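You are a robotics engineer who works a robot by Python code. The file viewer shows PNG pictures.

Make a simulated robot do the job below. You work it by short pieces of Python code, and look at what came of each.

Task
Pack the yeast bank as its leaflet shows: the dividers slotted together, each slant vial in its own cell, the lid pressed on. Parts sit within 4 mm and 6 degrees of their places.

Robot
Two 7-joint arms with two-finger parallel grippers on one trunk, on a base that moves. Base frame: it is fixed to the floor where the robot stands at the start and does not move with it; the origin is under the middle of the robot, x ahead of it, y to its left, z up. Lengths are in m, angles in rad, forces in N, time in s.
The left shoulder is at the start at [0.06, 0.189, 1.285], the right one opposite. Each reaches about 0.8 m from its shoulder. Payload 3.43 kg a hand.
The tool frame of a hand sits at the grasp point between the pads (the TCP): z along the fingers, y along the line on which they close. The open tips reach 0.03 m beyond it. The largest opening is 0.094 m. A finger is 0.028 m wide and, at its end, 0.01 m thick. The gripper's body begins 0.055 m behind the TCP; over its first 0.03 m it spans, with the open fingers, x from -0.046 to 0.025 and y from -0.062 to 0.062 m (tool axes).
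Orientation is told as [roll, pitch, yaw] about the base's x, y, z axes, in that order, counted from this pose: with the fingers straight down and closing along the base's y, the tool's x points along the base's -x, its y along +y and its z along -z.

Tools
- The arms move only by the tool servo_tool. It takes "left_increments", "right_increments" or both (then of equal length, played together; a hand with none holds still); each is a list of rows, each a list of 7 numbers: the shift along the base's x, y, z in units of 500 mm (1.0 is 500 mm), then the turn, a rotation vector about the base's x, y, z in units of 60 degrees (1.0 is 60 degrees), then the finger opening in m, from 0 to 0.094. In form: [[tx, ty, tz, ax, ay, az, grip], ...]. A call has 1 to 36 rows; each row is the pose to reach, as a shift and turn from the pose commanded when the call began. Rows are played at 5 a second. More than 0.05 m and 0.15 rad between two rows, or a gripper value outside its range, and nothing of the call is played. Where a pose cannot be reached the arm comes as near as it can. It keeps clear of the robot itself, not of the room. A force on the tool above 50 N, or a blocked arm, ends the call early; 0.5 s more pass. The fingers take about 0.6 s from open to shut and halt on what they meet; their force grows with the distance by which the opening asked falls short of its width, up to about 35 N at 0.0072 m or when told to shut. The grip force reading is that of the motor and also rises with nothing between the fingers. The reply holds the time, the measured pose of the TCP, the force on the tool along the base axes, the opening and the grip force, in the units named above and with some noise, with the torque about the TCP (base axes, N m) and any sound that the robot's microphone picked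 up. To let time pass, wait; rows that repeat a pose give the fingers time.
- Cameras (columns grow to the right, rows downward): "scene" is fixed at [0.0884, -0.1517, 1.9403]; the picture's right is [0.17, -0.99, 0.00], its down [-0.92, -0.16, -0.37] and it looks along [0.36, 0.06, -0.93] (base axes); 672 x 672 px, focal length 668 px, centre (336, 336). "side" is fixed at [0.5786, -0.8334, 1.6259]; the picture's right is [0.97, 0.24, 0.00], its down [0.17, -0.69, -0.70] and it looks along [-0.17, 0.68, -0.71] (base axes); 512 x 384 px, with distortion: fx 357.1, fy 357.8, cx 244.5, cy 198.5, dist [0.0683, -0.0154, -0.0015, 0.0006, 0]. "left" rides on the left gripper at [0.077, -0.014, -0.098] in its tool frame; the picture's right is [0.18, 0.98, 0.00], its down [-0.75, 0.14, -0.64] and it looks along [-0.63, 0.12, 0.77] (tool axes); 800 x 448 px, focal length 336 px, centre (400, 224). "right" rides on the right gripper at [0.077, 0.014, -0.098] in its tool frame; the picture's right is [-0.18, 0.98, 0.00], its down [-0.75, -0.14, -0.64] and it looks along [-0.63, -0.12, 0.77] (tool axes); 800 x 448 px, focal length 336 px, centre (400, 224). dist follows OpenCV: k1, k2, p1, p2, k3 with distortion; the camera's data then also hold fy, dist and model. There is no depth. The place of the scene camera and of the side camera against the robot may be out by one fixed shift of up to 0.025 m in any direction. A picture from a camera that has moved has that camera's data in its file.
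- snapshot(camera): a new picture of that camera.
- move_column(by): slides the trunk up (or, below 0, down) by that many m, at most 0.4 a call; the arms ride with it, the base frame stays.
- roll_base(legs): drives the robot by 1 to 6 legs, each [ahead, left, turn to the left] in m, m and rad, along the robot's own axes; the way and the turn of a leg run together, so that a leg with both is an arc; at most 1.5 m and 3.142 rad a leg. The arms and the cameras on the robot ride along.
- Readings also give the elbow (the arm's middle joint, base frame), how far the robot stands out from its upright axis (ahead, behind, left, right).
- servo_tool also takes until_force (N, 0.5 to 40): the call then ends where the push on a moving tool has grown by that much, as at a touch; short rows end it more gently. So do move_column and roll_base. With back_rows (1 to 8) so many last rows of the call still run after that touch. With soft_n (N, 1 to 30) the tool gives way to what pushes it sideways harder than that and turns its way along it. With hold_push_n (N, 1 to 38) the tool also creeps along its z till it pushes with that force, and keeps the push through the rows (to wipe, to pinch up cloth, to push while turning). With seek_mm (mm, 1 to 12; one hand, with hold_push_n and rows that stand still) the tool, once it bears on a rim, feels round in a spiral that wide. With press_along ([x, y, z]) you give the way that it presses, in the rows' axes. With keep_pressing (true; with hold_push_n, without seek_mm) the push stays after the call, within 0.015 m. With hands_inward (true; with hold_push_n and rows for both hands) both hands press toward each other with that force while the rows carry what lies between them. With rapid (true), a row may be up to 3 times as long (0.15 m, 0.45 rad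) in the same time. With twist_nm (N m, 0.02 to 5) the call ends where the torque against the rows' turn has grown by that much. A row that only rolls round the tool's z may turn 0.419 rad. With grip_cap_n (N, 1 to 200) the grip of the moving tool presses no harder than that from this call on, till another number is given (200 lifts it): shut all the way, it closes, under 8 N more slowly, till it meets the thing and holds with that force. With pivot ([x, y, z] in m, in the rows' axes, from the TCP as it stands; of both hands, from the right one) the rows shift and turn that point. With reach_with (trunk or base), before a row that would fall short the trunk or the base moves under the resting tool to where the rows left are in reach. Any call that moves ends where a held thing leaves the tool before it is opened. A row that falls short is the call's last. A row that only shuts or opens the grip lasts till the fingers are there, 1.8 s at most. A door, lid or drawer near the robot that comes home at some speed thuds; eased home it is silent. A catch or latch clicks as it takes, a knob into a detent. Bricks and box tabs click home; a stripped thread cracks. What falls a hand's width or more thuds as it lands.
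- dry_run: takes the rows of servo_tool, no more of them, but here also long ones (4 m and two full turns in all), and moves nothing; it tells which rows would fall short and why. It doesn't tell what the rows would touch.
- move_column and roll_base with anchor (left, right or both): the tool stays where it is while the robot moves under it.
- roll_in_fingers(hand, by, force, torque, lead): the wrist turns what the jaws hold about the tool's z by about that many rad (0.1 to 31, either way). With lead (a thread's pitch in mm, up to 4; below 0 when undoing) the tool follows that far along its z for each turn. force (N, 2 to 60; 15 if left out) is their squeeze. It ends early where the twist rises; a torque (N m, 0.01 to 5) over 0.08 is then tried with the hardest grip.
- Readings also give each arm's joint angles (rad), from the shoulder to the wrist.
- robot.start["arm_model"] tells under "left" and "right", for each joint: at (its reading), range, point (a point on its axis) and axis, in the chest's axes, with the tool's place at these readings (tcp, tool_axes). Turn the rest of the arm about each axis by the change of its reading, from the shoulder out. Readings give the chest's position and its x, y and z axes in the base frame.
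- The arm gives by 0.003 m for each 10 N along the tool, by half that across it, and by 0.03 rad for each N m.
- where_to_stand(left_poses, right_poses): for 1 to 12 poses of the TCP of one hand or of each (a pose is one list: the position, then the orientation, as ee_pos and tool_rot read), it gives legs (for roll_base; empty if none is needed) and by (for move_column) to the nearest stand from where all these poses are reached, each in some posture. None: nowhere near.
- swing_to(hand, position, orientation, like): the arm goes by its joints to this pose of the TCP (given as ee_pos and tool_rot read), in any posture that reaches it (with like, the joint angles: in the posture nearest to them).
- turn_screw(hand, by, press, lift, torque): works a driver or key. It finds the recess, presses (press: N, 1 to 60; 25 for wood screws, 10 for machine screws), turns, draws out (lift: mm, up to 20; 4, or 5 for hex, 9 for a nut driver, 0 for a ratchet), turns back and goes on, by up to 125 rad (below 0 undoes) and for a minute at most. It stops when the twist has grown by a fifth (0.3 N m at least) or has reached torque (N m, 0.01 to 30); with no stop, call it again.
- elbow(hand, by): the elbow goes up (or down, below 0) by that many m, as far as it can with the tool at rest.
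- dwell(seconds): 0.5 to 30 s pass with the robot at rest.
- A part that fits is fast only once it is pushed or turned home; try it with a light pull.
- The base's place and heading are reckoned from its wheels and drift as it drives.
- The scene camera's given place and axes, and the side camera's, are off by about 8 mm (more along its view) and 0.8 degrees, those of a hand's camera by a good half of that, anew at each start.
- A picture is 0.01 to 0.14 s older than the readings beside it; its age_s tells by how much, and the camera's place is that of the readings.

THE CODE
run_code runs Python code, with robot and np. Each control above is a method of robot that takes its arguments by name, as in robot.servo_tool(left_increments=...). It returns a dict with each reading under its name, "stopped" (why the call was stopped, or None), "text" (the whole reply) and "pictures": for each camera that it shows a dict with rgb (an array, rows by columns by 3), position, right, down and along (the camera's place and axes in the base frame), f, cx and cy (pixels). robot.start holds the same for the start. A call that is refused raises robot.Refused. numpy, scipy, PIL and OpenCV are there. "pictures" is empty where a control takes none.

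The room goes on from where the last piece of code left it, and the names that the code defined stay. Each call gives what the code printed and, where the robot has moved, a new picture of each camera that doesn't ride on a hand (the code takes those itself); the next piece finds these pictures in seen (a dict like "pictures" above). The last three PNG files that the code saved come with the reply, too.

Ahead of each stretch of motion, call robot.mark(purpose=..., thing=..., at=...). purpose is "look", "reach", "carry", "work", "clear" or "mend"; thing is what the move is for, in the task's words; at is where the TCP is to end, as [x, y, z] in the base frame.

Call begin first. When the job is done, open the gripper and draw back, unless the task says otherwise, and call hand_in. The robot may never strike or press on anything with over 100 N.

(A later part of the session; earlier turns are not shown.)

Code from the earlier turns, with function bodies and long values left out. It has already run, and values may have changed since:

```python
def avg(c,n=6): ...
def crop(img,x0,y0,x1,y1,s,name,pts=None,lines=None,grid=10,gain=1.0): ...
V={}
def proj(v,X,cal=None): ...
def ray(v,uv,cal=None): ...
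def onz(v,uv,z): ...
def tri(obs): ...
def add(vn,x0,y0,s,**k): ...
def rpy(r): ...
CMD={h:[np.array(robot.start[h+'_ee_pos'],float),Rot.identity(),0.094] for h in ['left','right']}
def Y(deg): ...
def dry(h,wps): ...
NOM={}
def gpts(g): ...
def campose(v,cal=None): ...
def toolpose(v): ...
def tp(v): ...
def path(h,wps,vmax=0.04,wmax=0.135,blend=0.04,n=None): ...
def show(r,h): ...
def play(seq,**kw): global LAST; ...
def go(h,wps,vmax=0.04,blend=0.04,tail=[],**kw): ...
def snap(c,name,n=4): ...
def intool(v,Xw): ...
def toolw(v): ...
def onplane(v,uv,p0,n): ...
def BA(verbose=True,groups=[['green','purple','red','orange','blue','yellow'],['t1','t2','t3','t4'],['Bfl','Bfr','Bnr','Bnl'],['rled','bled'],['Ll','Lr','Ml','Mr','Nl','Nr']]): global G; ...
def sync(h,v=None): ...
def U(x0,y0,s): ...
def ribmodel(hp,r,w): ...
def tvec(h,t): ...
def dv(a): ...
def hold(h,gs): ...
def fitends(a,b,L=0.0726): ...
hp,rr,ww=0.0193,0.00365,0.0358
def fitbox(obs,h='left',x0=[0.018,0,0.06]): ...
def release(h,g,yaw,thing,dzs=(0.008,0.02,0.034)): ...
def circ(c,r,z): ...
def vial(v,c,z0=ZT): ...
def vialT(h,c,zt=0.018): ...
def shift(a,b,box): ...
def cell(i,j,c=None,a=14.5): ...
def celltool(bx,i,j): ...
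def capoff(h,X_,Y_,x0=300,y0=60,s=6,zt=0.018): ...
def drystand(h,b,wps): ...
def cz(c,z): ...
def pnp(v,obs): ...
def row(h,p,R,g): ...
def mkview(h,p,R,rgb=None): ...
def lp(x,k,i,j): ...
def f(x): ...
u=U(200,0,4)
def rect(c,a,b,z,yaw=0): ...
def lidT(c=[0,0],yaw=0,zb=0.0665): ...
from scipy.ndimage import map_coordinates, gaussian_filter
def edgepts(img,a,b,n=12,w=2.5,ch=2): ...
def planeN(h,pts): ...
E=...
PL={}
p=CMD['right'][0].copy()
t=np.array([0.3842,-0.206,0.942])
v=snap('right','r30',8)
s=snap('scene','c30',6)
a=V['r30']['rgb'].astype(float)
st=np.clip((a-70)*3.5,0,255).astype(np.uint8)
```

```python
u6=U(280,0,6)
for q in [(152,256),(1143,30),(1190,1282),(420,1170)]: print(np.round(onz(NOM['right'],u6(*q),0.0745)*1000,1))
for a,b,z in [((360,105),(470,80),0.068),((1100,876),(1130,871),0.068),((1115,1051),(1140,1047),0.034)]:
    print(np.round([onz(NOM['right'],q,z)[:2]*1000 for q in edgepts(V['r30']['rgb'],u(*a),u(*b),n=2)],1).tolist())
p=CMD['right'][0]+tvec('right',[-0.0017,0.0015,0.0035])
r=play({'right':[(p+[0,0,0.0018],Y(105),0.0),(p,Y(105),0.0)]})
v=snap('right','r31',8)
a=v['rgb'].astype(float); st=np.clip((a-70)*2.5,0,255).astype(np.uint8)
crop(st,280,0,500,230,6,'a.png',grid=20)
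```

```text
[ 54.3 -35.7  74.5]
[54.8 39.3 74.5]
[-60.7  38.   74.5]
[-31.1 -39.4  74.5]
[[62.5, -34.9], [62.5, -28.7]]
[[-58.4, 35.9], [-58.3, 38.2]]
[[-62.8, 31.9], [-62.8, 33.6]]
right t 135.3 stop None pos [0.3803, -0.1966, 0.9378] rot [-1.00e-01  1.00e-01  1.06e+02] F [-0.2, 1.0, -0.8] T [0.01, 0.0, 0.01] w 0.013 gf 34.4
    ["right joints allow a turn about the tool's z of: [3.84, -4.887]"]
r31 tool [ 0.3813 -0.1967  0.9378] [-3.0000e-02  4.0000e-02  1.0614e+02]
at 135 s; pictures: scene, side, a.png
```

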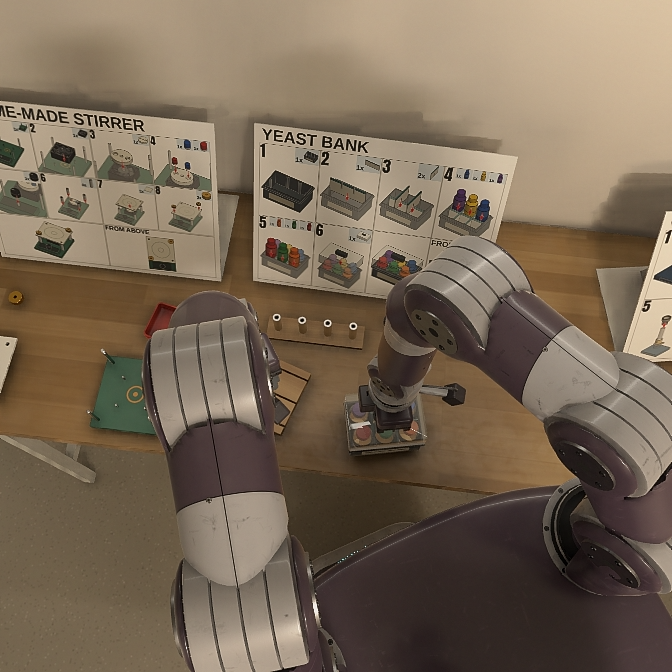

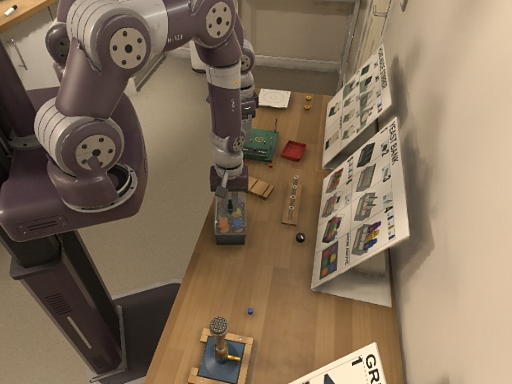

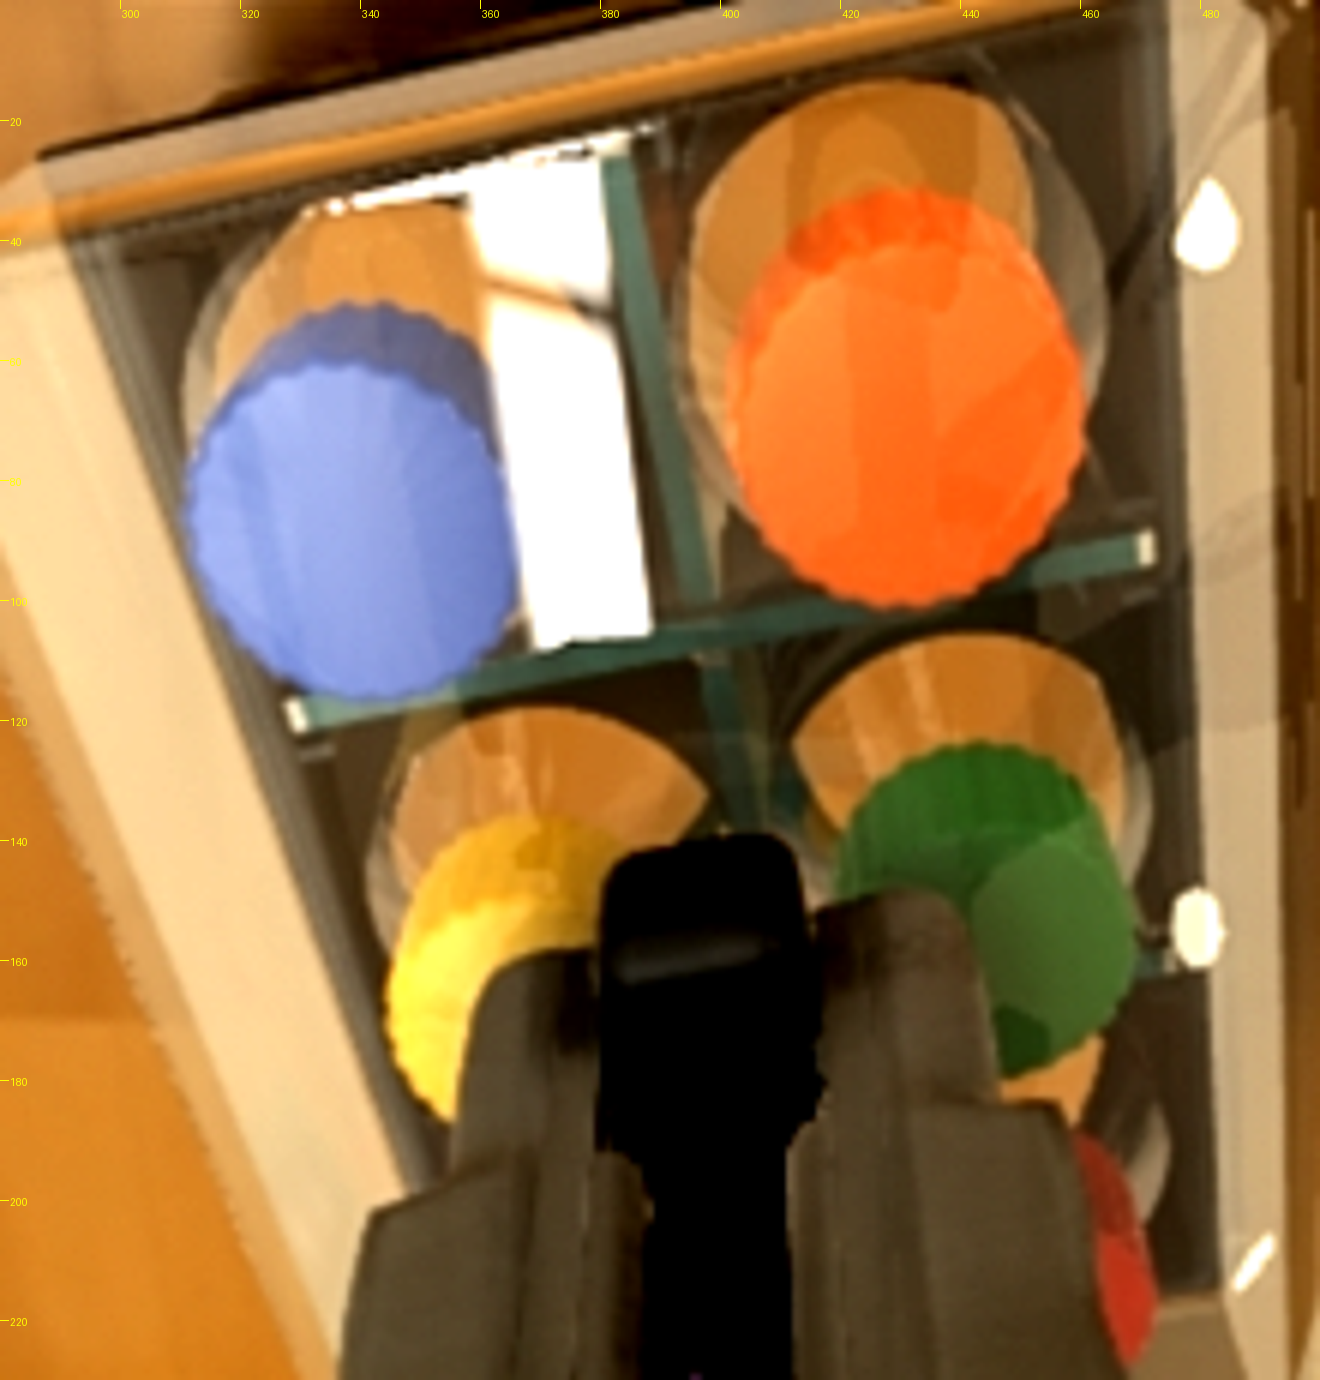

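```python
bx=fitbox([((hp+ww,rr),u6(665,138)),((hp-rr,-ww),u6(318,753)),((hp-rr,ww),u6(1138,597)),((-hp-rr,ww),u6(1162,996)),((hp,-0.0363),u6(296,717)),((hp,0.0363),u6(1145,548))],h='right',x0=[0.0,0.0,0.07])
d=np.array([bx[0],bx[1],0]); assert np.linalg.norm(d)<0.0015
p=CMD['right'][0]+tvec('right',d*0.7); PL_=p.copy()
r=play({'right':[(p+[0,0,-0.002*k],Y(105),0.0) for k in range(1,9)]},until_force=7)
v=snap('right','r32',8)
a=v['rgb'].astype(float); st=np.clip((a-70)*2.5,0,255).astype(np.uint8)
crop(st,280,0,500,230,6,'a.png',grid=20)
s=snap('side','s32',6); crop(s['rgb'],195,175,275,260,12,'b.png',grid=20,gain=1.3)
s=snap('scene','c32',6); crop(s['rgb'],320,380,440,470,10,'c.png',grid=20,gain=1.3)
```

```text
box in tool [-0.38  0.76 71.67] [ 0.43 -0.12 -0.09] [-0.1  0.8 -0.5 -0.1  0.4 -0.4  0.4  0.   0.  -0.6 -0.1  0.2  0.4 -0.1]
right t 136.8 stop stopped in row 5 (right hand): the force on the tool changed by as much as was asked; the commanded pose now lies on the row's line, as far along as the tool got pos [0.3799, -0.1992, 0.9341] rot [-1.00e-01  1.00e-01  1.06e+02] F [0.5, -0.2, -0.8] T [0.01, 0.01, -0.01] w 0.013 gf 34.9
    ["right joints allow a turn about the tool's z of: [3.84, -4.887]", "stopped in row 5 (right hand): the force on the tool changed by as much as was asked; the commanded pose now lies on the row's line, as far along as the tool got"]
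r32 tool [ 0.3802 -0.1978  0.9336] [-9.0000e-02  8.0000e-02  1.0604e+02]
at 137 s; pictures: scene, side, a.png, b.png, c.png
```

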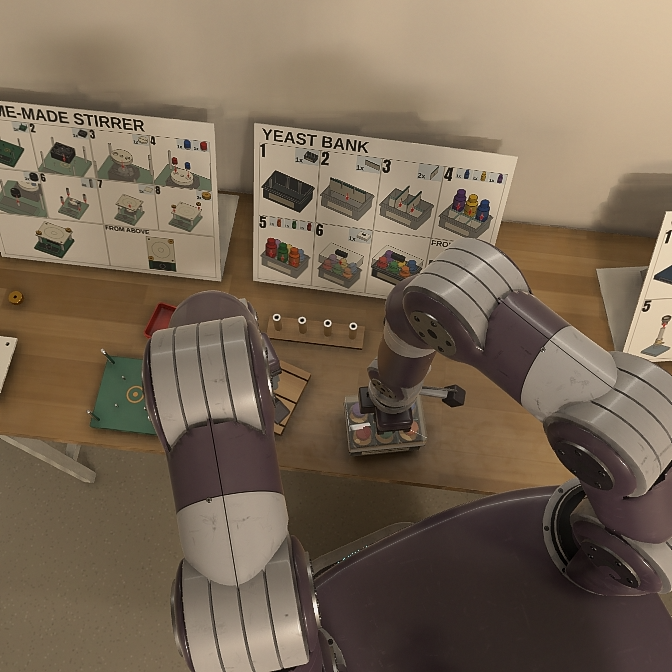

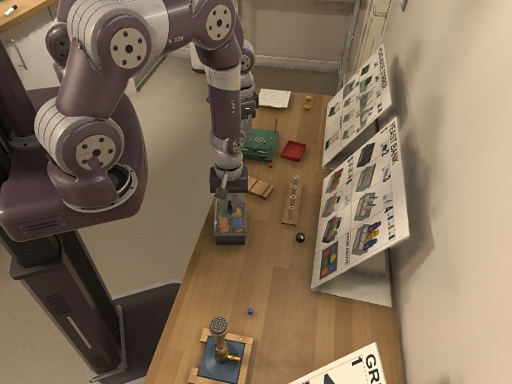

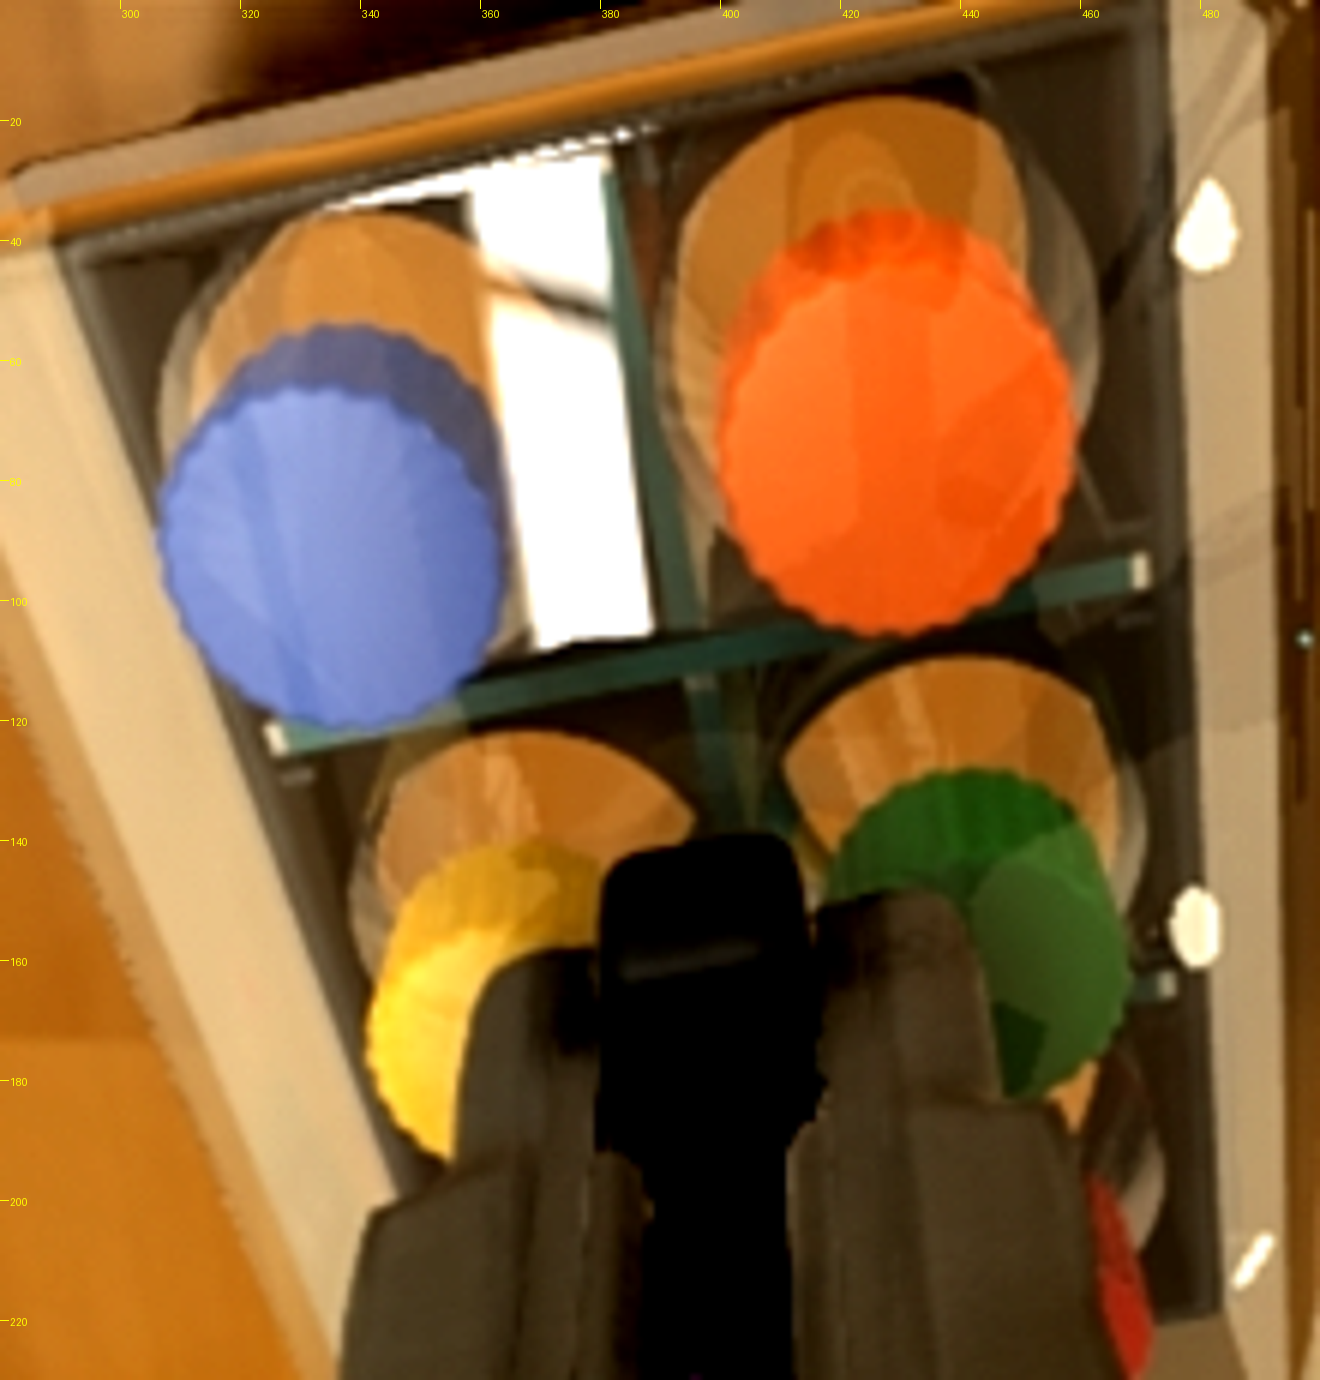

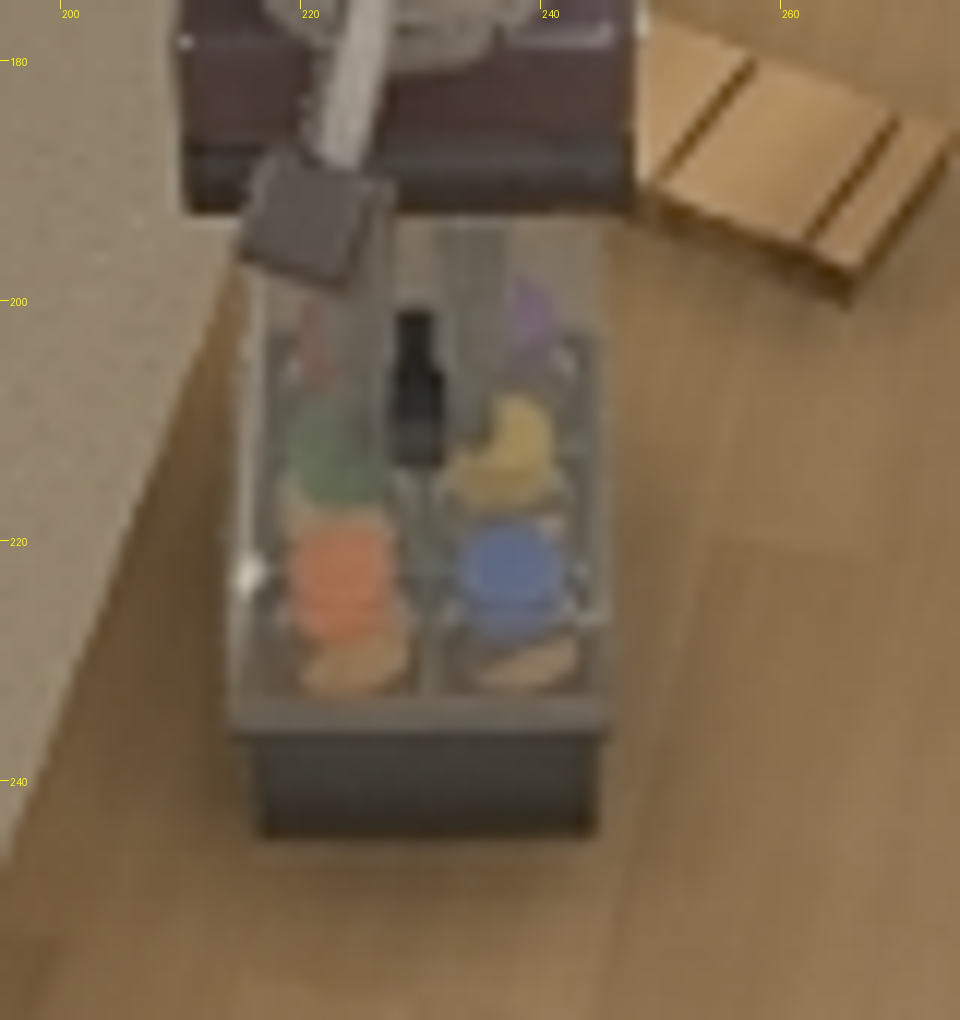

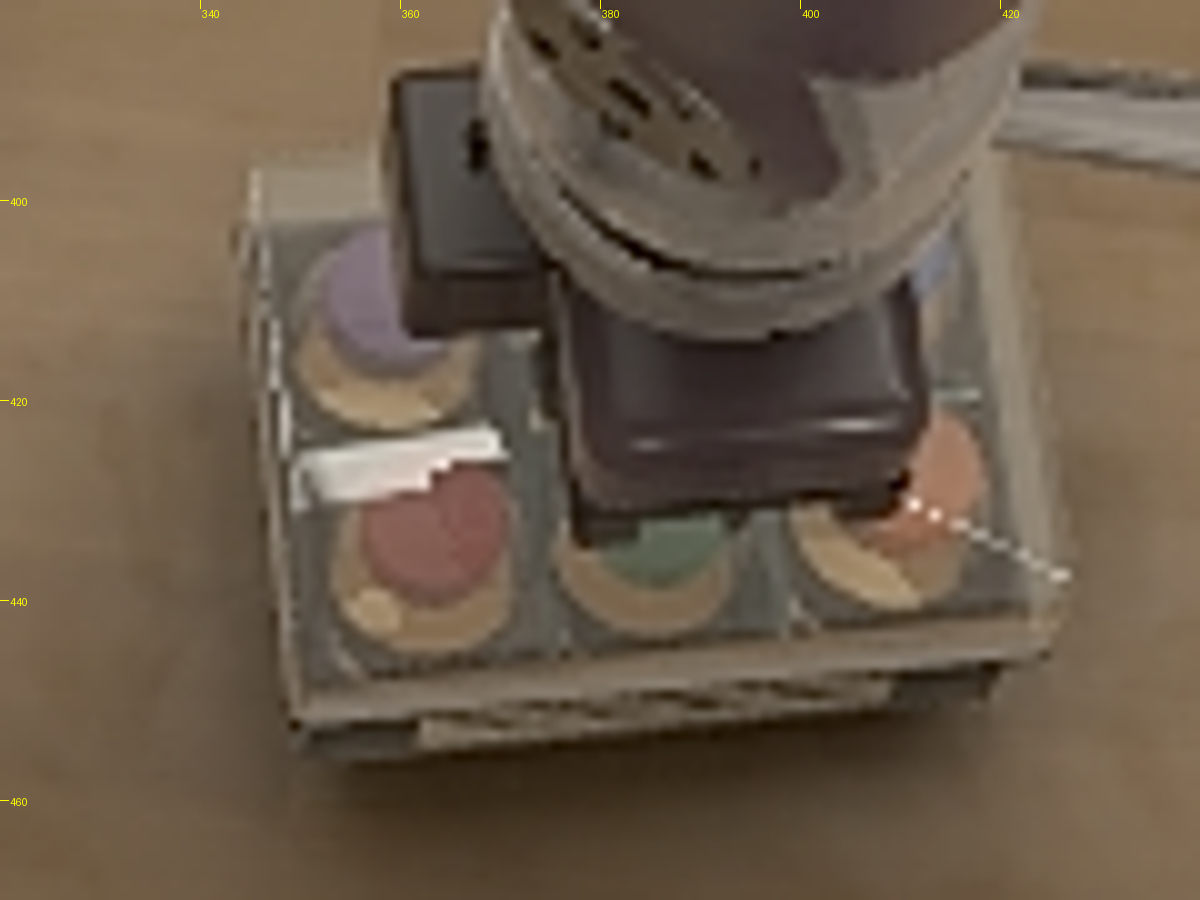

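```python
CMD['right'][0]=cz(PL_,0.934)
bx=fitbox([((hp+ww,rr),u6(647,158)),((hp-rr,-ww),u6(298,777)),((hp-rr,ww),u6(1134,619)),((hp+rr,ww),u6(1126,529)),((-hp-rr,ww),u6(1160,1021)),((hp,-0.0363),u6(276,739)),((hp,0.0363),u6(1140,570)),((-hp,0.0363),u6(1168,985))],h='right',x0=[0.0,0.0,0.07])
for q in [(88,262),(1133,28),(1190,1318)]: print(np.round(onz(NOM['right'],u6(*q),0.0672)*1000,1))
img=V['r32']['rgb']
for nm,a,b,z in [('lid in -y',(62,280),(380,1140),0.068),('lid in +y',(1168,20),(1220,1280),0.068),('box in +x',(800,102),(1120,32),0.0672),('box in +y',(1135,60),(1155,500),0.0672),('box in -y',(92,275),(150,430),0.0672)]:
    print(nm,np.round([onz(NOM['right'],q,z)[:2]*1000 for q in edgepts(img,u6(*a),u6(*b),n=4,w=1.5)],1).tolist())
crop(img,240,0,520,280,5,'a.png',grid=20,gain=1.2)
```

```text
box in tool [-0.62 -0.3  67.66] [ 0.06  0.04 -0.3 ] [-0.2  0.4 -0.2  0.   0.2 -0.4  0.6 -0.4  0.2  0.1  0.2 -0.2 -0.2  0.2
 -0.6  0.3  0.1  0. ]
[ 55.9 -38.4  67.2]
[56.1 37.5 67.2]
[-59.5  36.7  67.2]
lid in -y [[47.4, -40.9], [30.9, -40.0], [11.7, -40.8], [-10.4, -40.7]]
lid in +y [[46.3, 40.1], [24.2, 40.2], [-2.7, 40.1], [-35.9, 40.3]]
box in +x [[55.3, 17.3], [55.9, 22.9], [56.2, 28.4], [56.2, 33.9]]
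box in +y [[50.8, 37.6], [43.8, 37.6], [36.4, 37.7], [28.5, 37.8]]
box in -y [[53.7, -38.5], [51.0, -38.5], [48.2, -38.5], [45.6, -37.3]]
at 137 s; pictures: a.png
```

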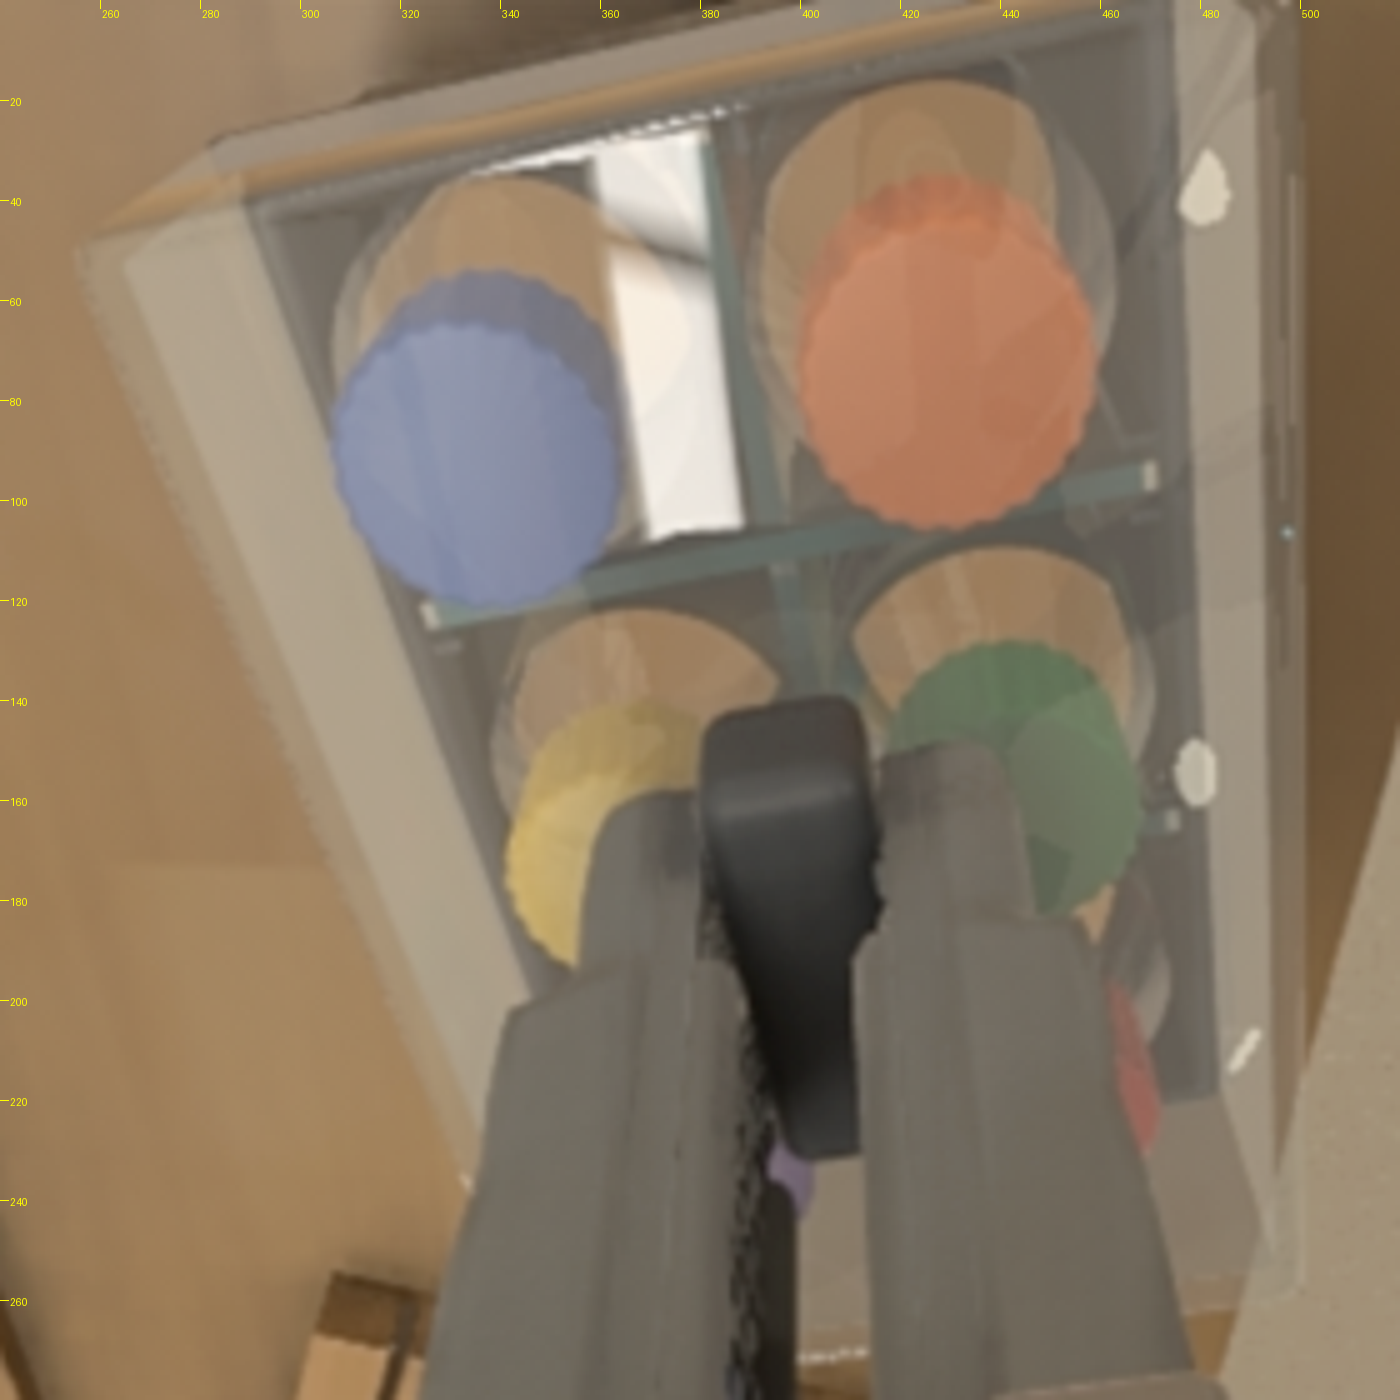

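```python
robot.mark(purpose='work',thing='lid',at=[PL_[0],PL_[1],0.928])
p=CMD['right'][0]+tvec('right',[-0.0007,-0.0002,0]); PL_=p.copy()
r=play({'right':[(p,Y(105),0.0)]*6},hold_push_n=14,keep_pressing=True)
v=snap('right','r33',8)
a=v['rgb'].astype(float); st=np.clip((a-70)*2.5,0,255).astype(np.uint8)
crop(st,280,0,500,230,6,'a.png',grid=20)
s=snap('side','s33',6); crop(s['rgb'],195,175,275,260,12,'b.png',grid=20,gain=1.3)
```

```text
right t 138.2 stop None pos [0.3786, -0.1978, 0.9331] rot [-1.000e-01  3.000e-01  1.062e+02] F [0.7, -2.9, 14.1] T [-0.06, -0.03, 0.07] w 0.013 gf 34.7
    ["right joints allow a turn about the tool's z of: [3.84, -4.887]"]
r33 tool [ 0.3799 -0.1955  0.9323] [-7.0000e-02  2.5000e-01  1.0617e+02]
at 138 s; pictures: scene, side, a.png, b.png
```

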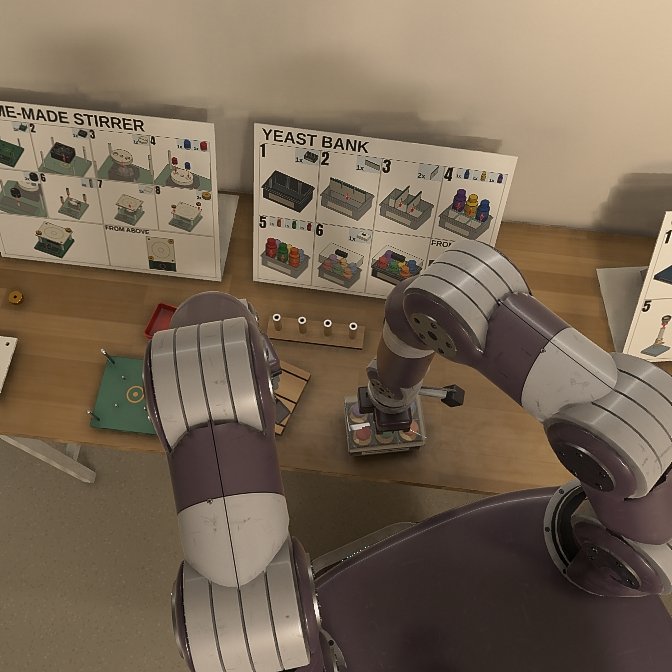

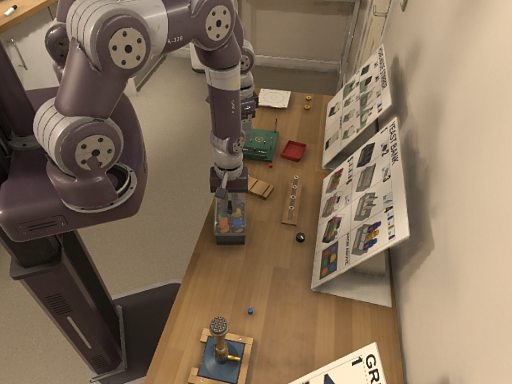

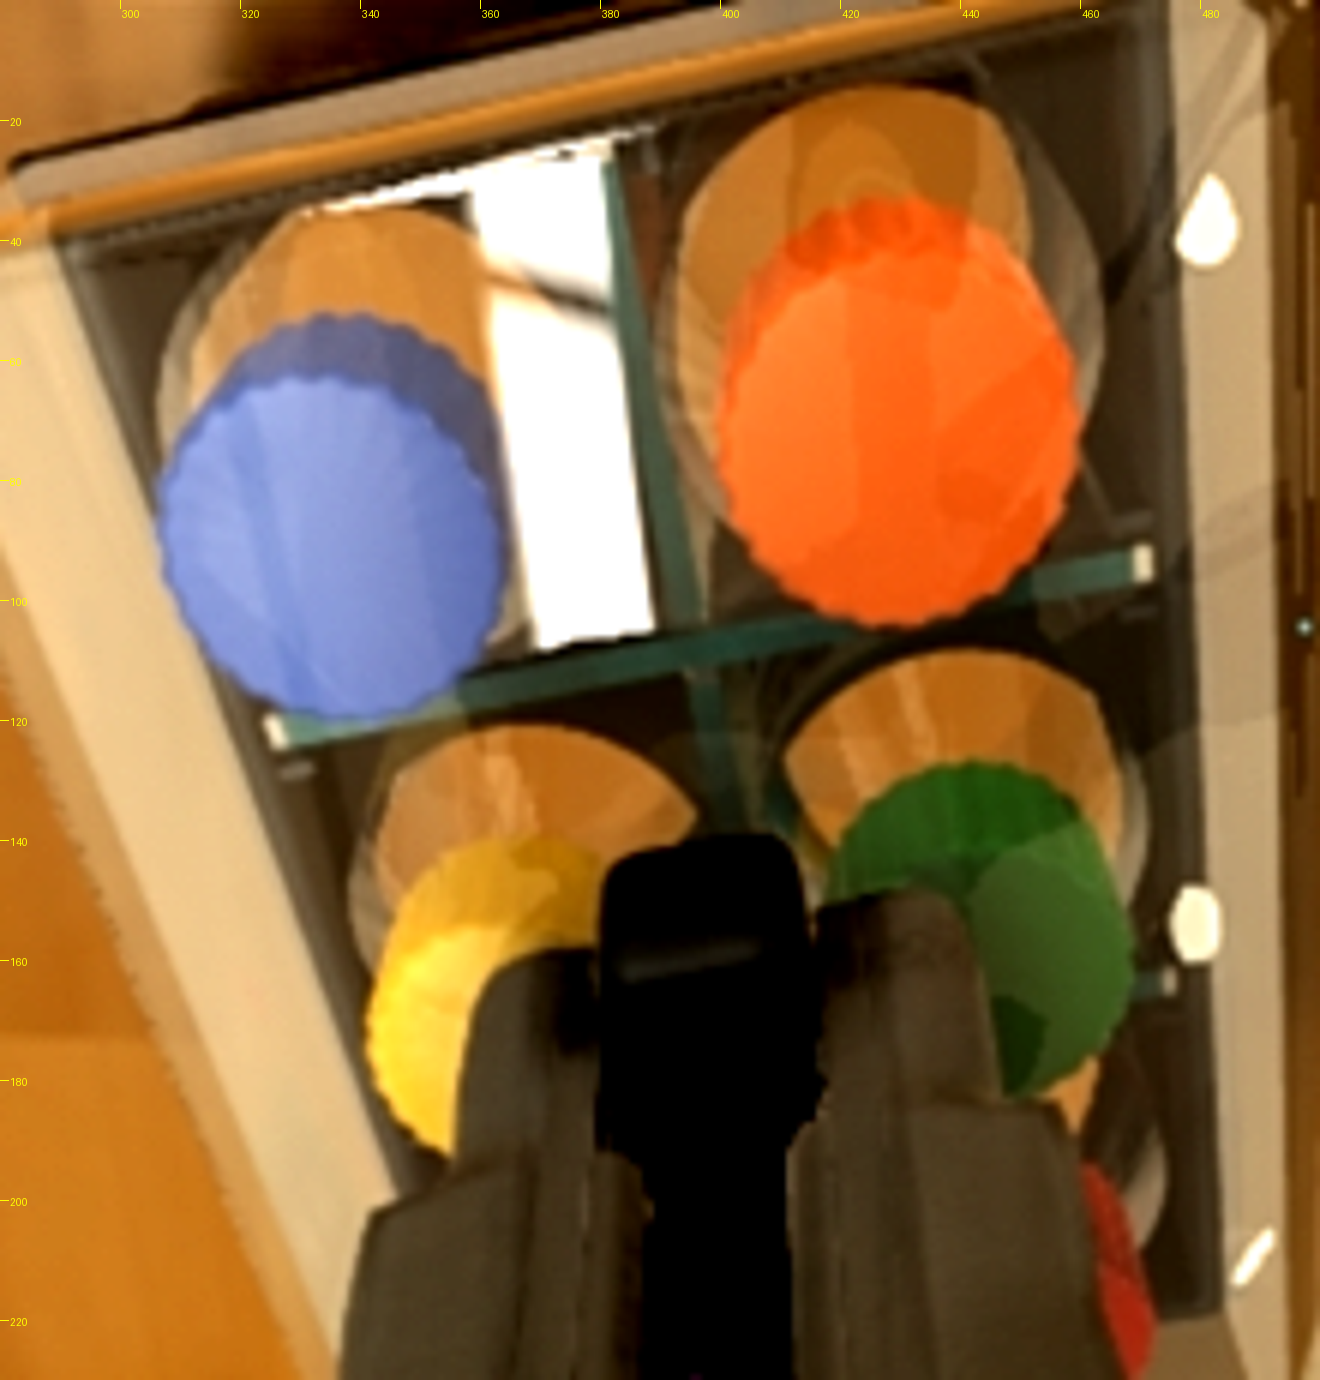

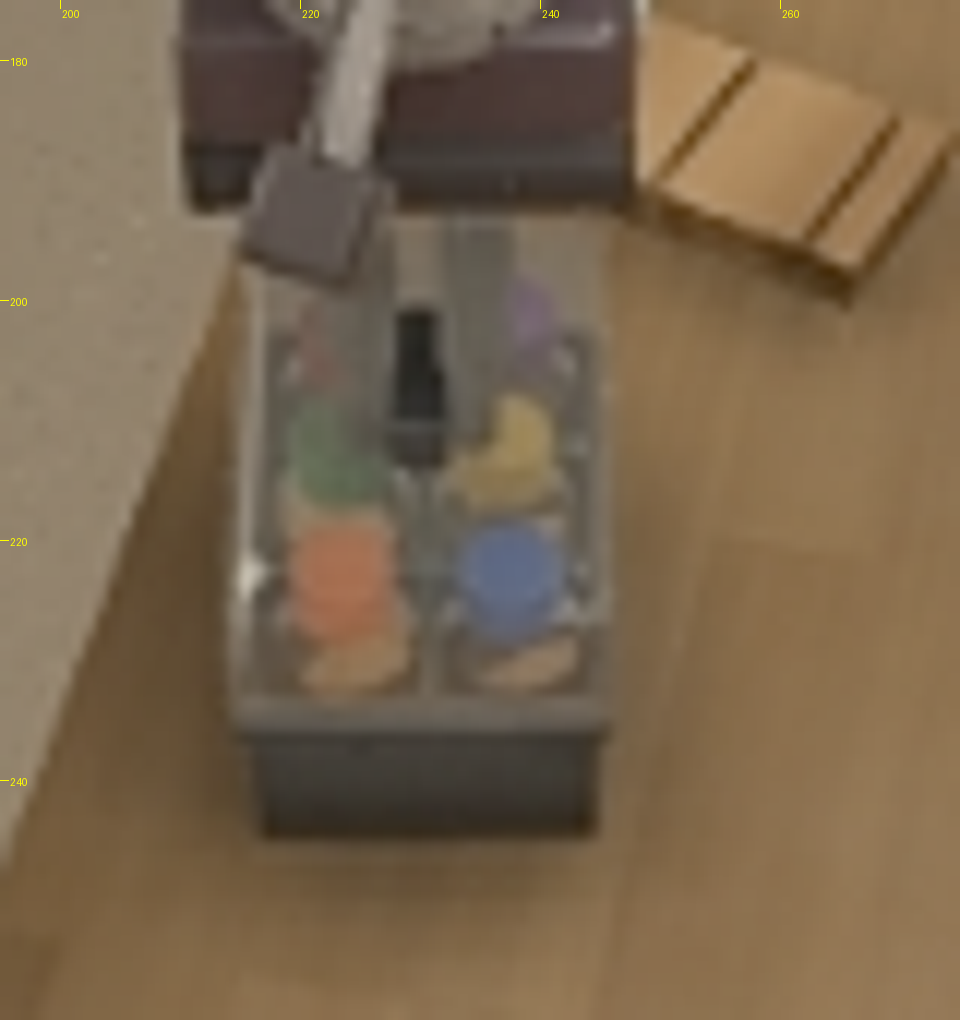

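```python
r=robot.servo_tool(right_increments=[[0,0,0,0,0,0,0.0]]*7,hold_push_n=28,keep_pressing=True); LAST=r; show(r,'right')
v=snap('right','r34',8)
a=v['rgb'].astype(float); st=np.clip((a-70)*2.5,0,255).astype(np.uint8)
crop(st,280,0,500,230,6,'a.png',grid=20)
s=snap('side','s34',6); crop(s['rgb'],195,175,275,260,12,'b.png',grid=20,gain=1.3)
```

```text
right t 139.8 stop None pos [0.3797, -0.1986, 0.9334] rot [-1.000e-01  2.000e-01  1.061e+02] F [0.4, -4.0, 26.8] T [-0.06, 0.16, -0.01] w 0.013 gf 35.1
    ["right joints allow a turn about the tool's z of: [3.84, -4.887]", 'heard: snap']
r34 tool [ 0.3799 -0.1976  0.9322] [-1.4000e-01  7.0000e-02  1.0615e+02]
at 140 s; pictures: scene, side, a.png, b.png
```

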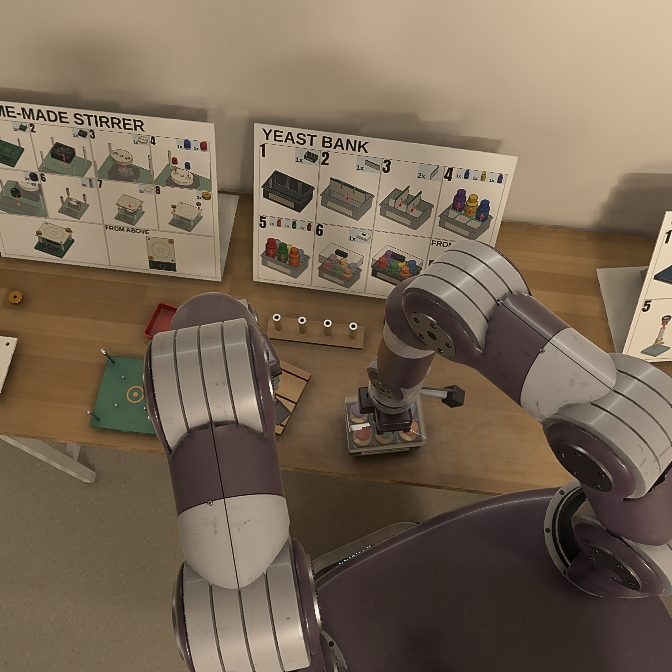

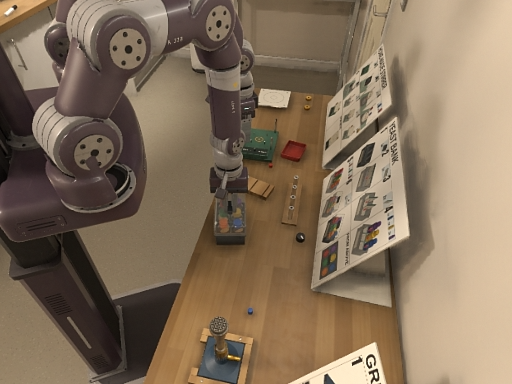

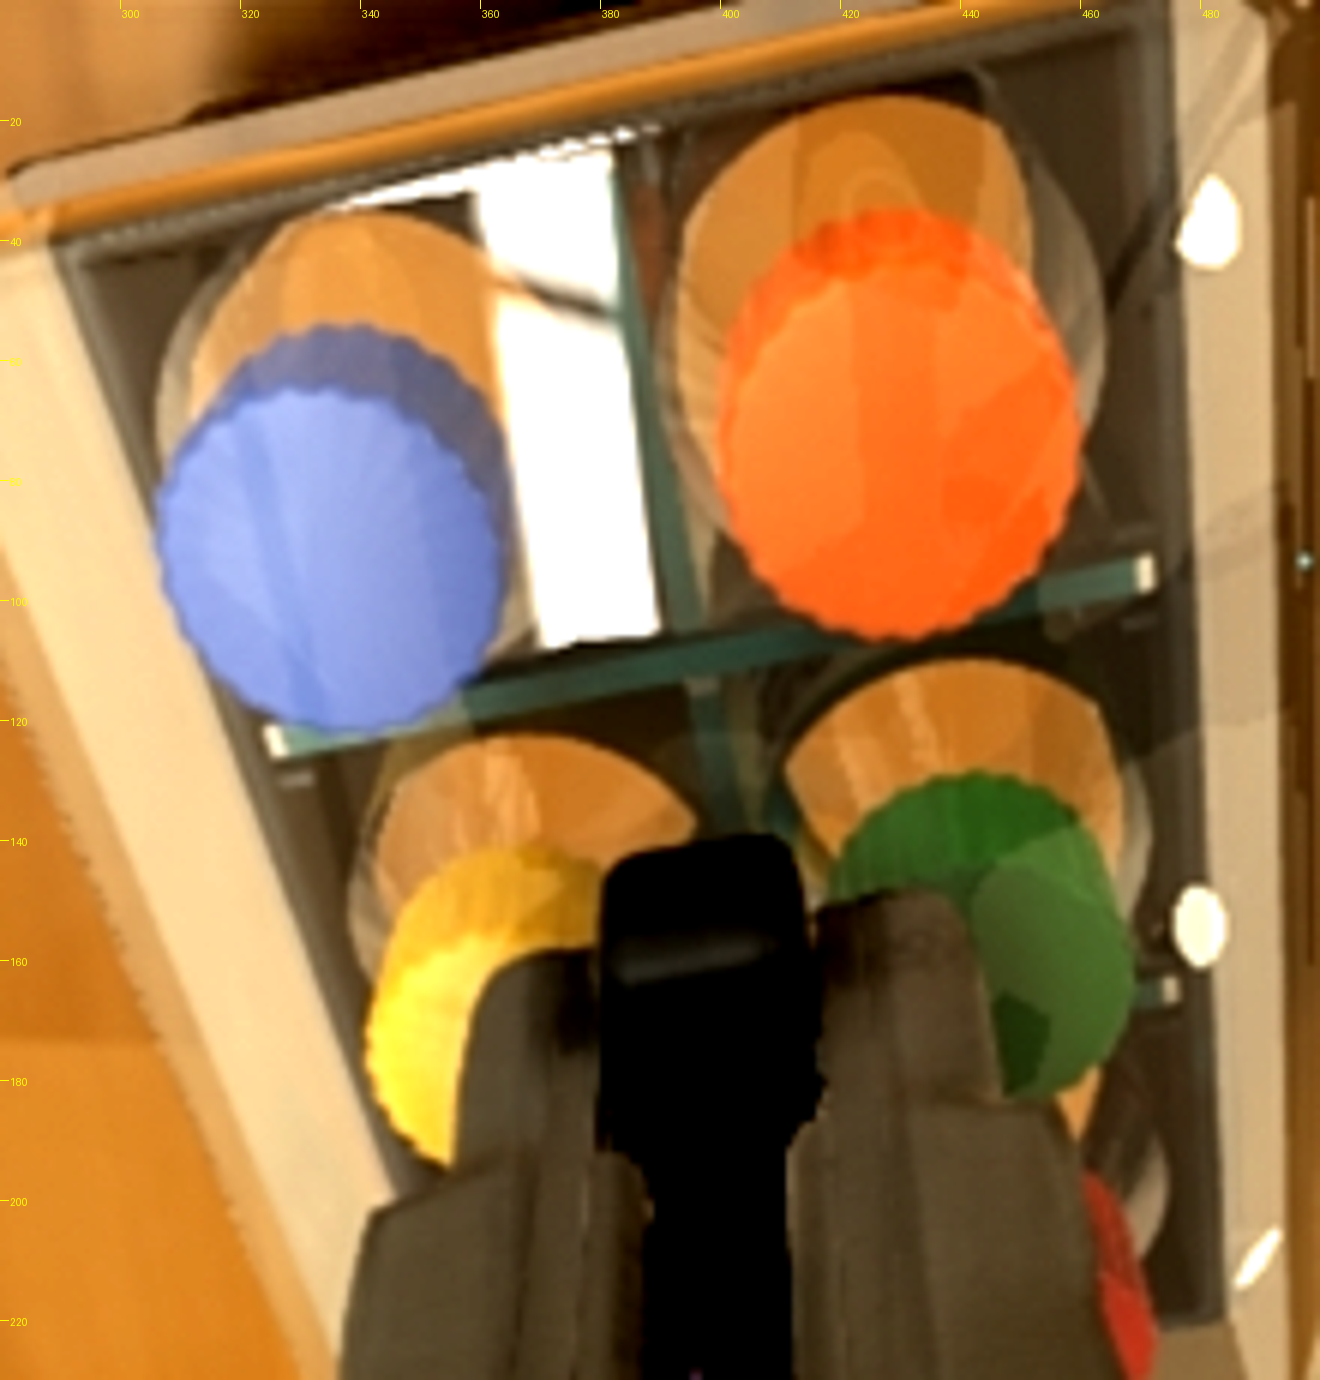

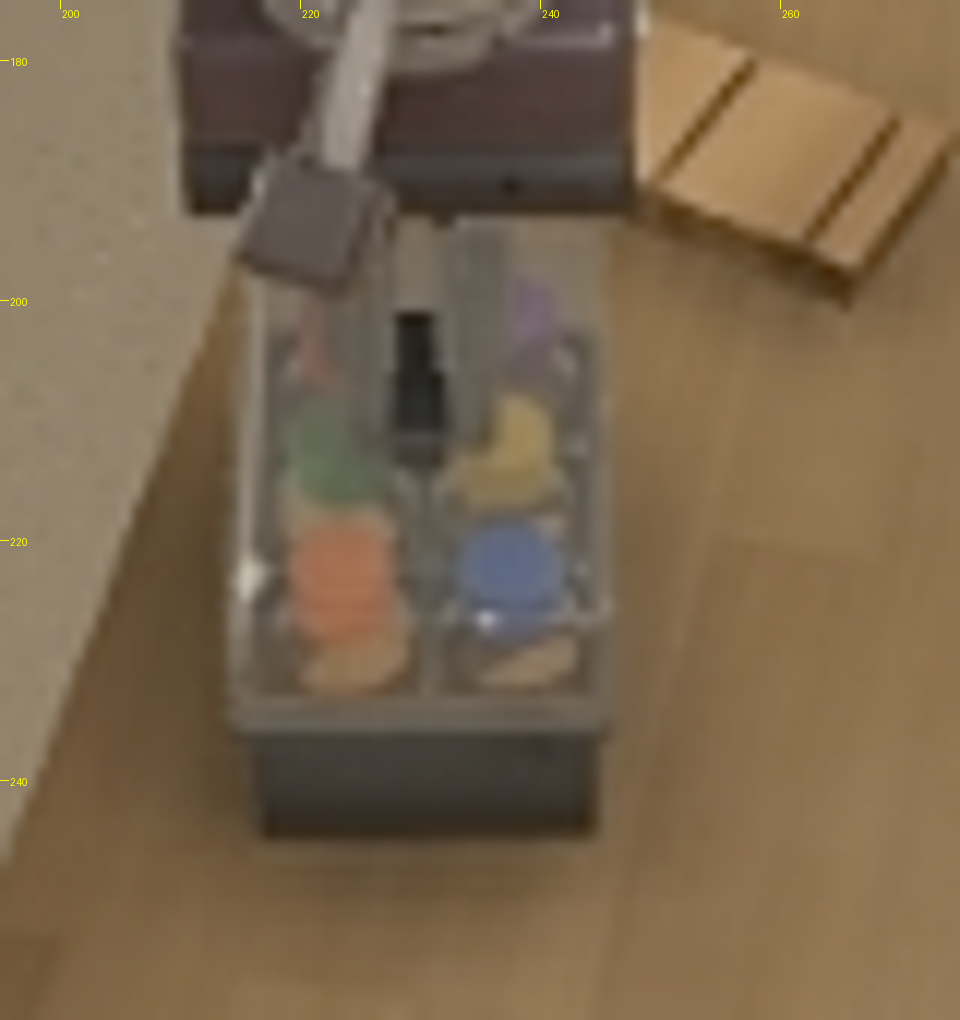

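```python
robot.mark(purpose='work',thing='lid (light pull to check it)',at=[PL_[0],PL_[1],0.938])
r=robot.servo_tool(right_increments=[[0,0,z/0.5,0,0,0,0.0] for z in (0.004,0.008,0.011,0.013,0.013,0.013,0.013)]); LAST=r; show(r,'right')
v=snap('right','r35',8)
a=v['rgb'].astype(float); st=np.clip((a-70)*2.5,0,255).astype(np.uint8)
crop(st,280,0,500,230,6,'a.png',grid=20)
s=snap('side','s35',6); crop(s['rgb'],195,175,275,260,12,'b.png',grid=20,gain=1.3)
print('vials in hand picture',shift(V['r34']['rgb'],v['rgb'],(400,30,470,130)),'box in side picture',shift(V['s34']['rgb'],s['rgb'],(212,238,250,249)))
```

```text
right t 141.3 stop None pos [0.3792, -0.1959, 0.9342] rot [-1.000e-01  2.000e-01  1.061e+02] F [0.4, 0.3, -5.5] T [0.0, -0.01, -0.01] w 0.013 gf 35.3
    ["right joints allow a turn about the tool's z of: [3.84, -4.887]"]
r35 tool [ 0.3803 -0.1974  0.9349] [-1.4000e-01  5.0000e-02  1.0612e+02]
vials in hand picture (array([-0.01, -0.02], dtype=float32), 0.999) box in side picture (array([-0.02, -0.47], dtype=float32), 0.905)
at 141 s; pictures: scene, side, a.png, b.png
```

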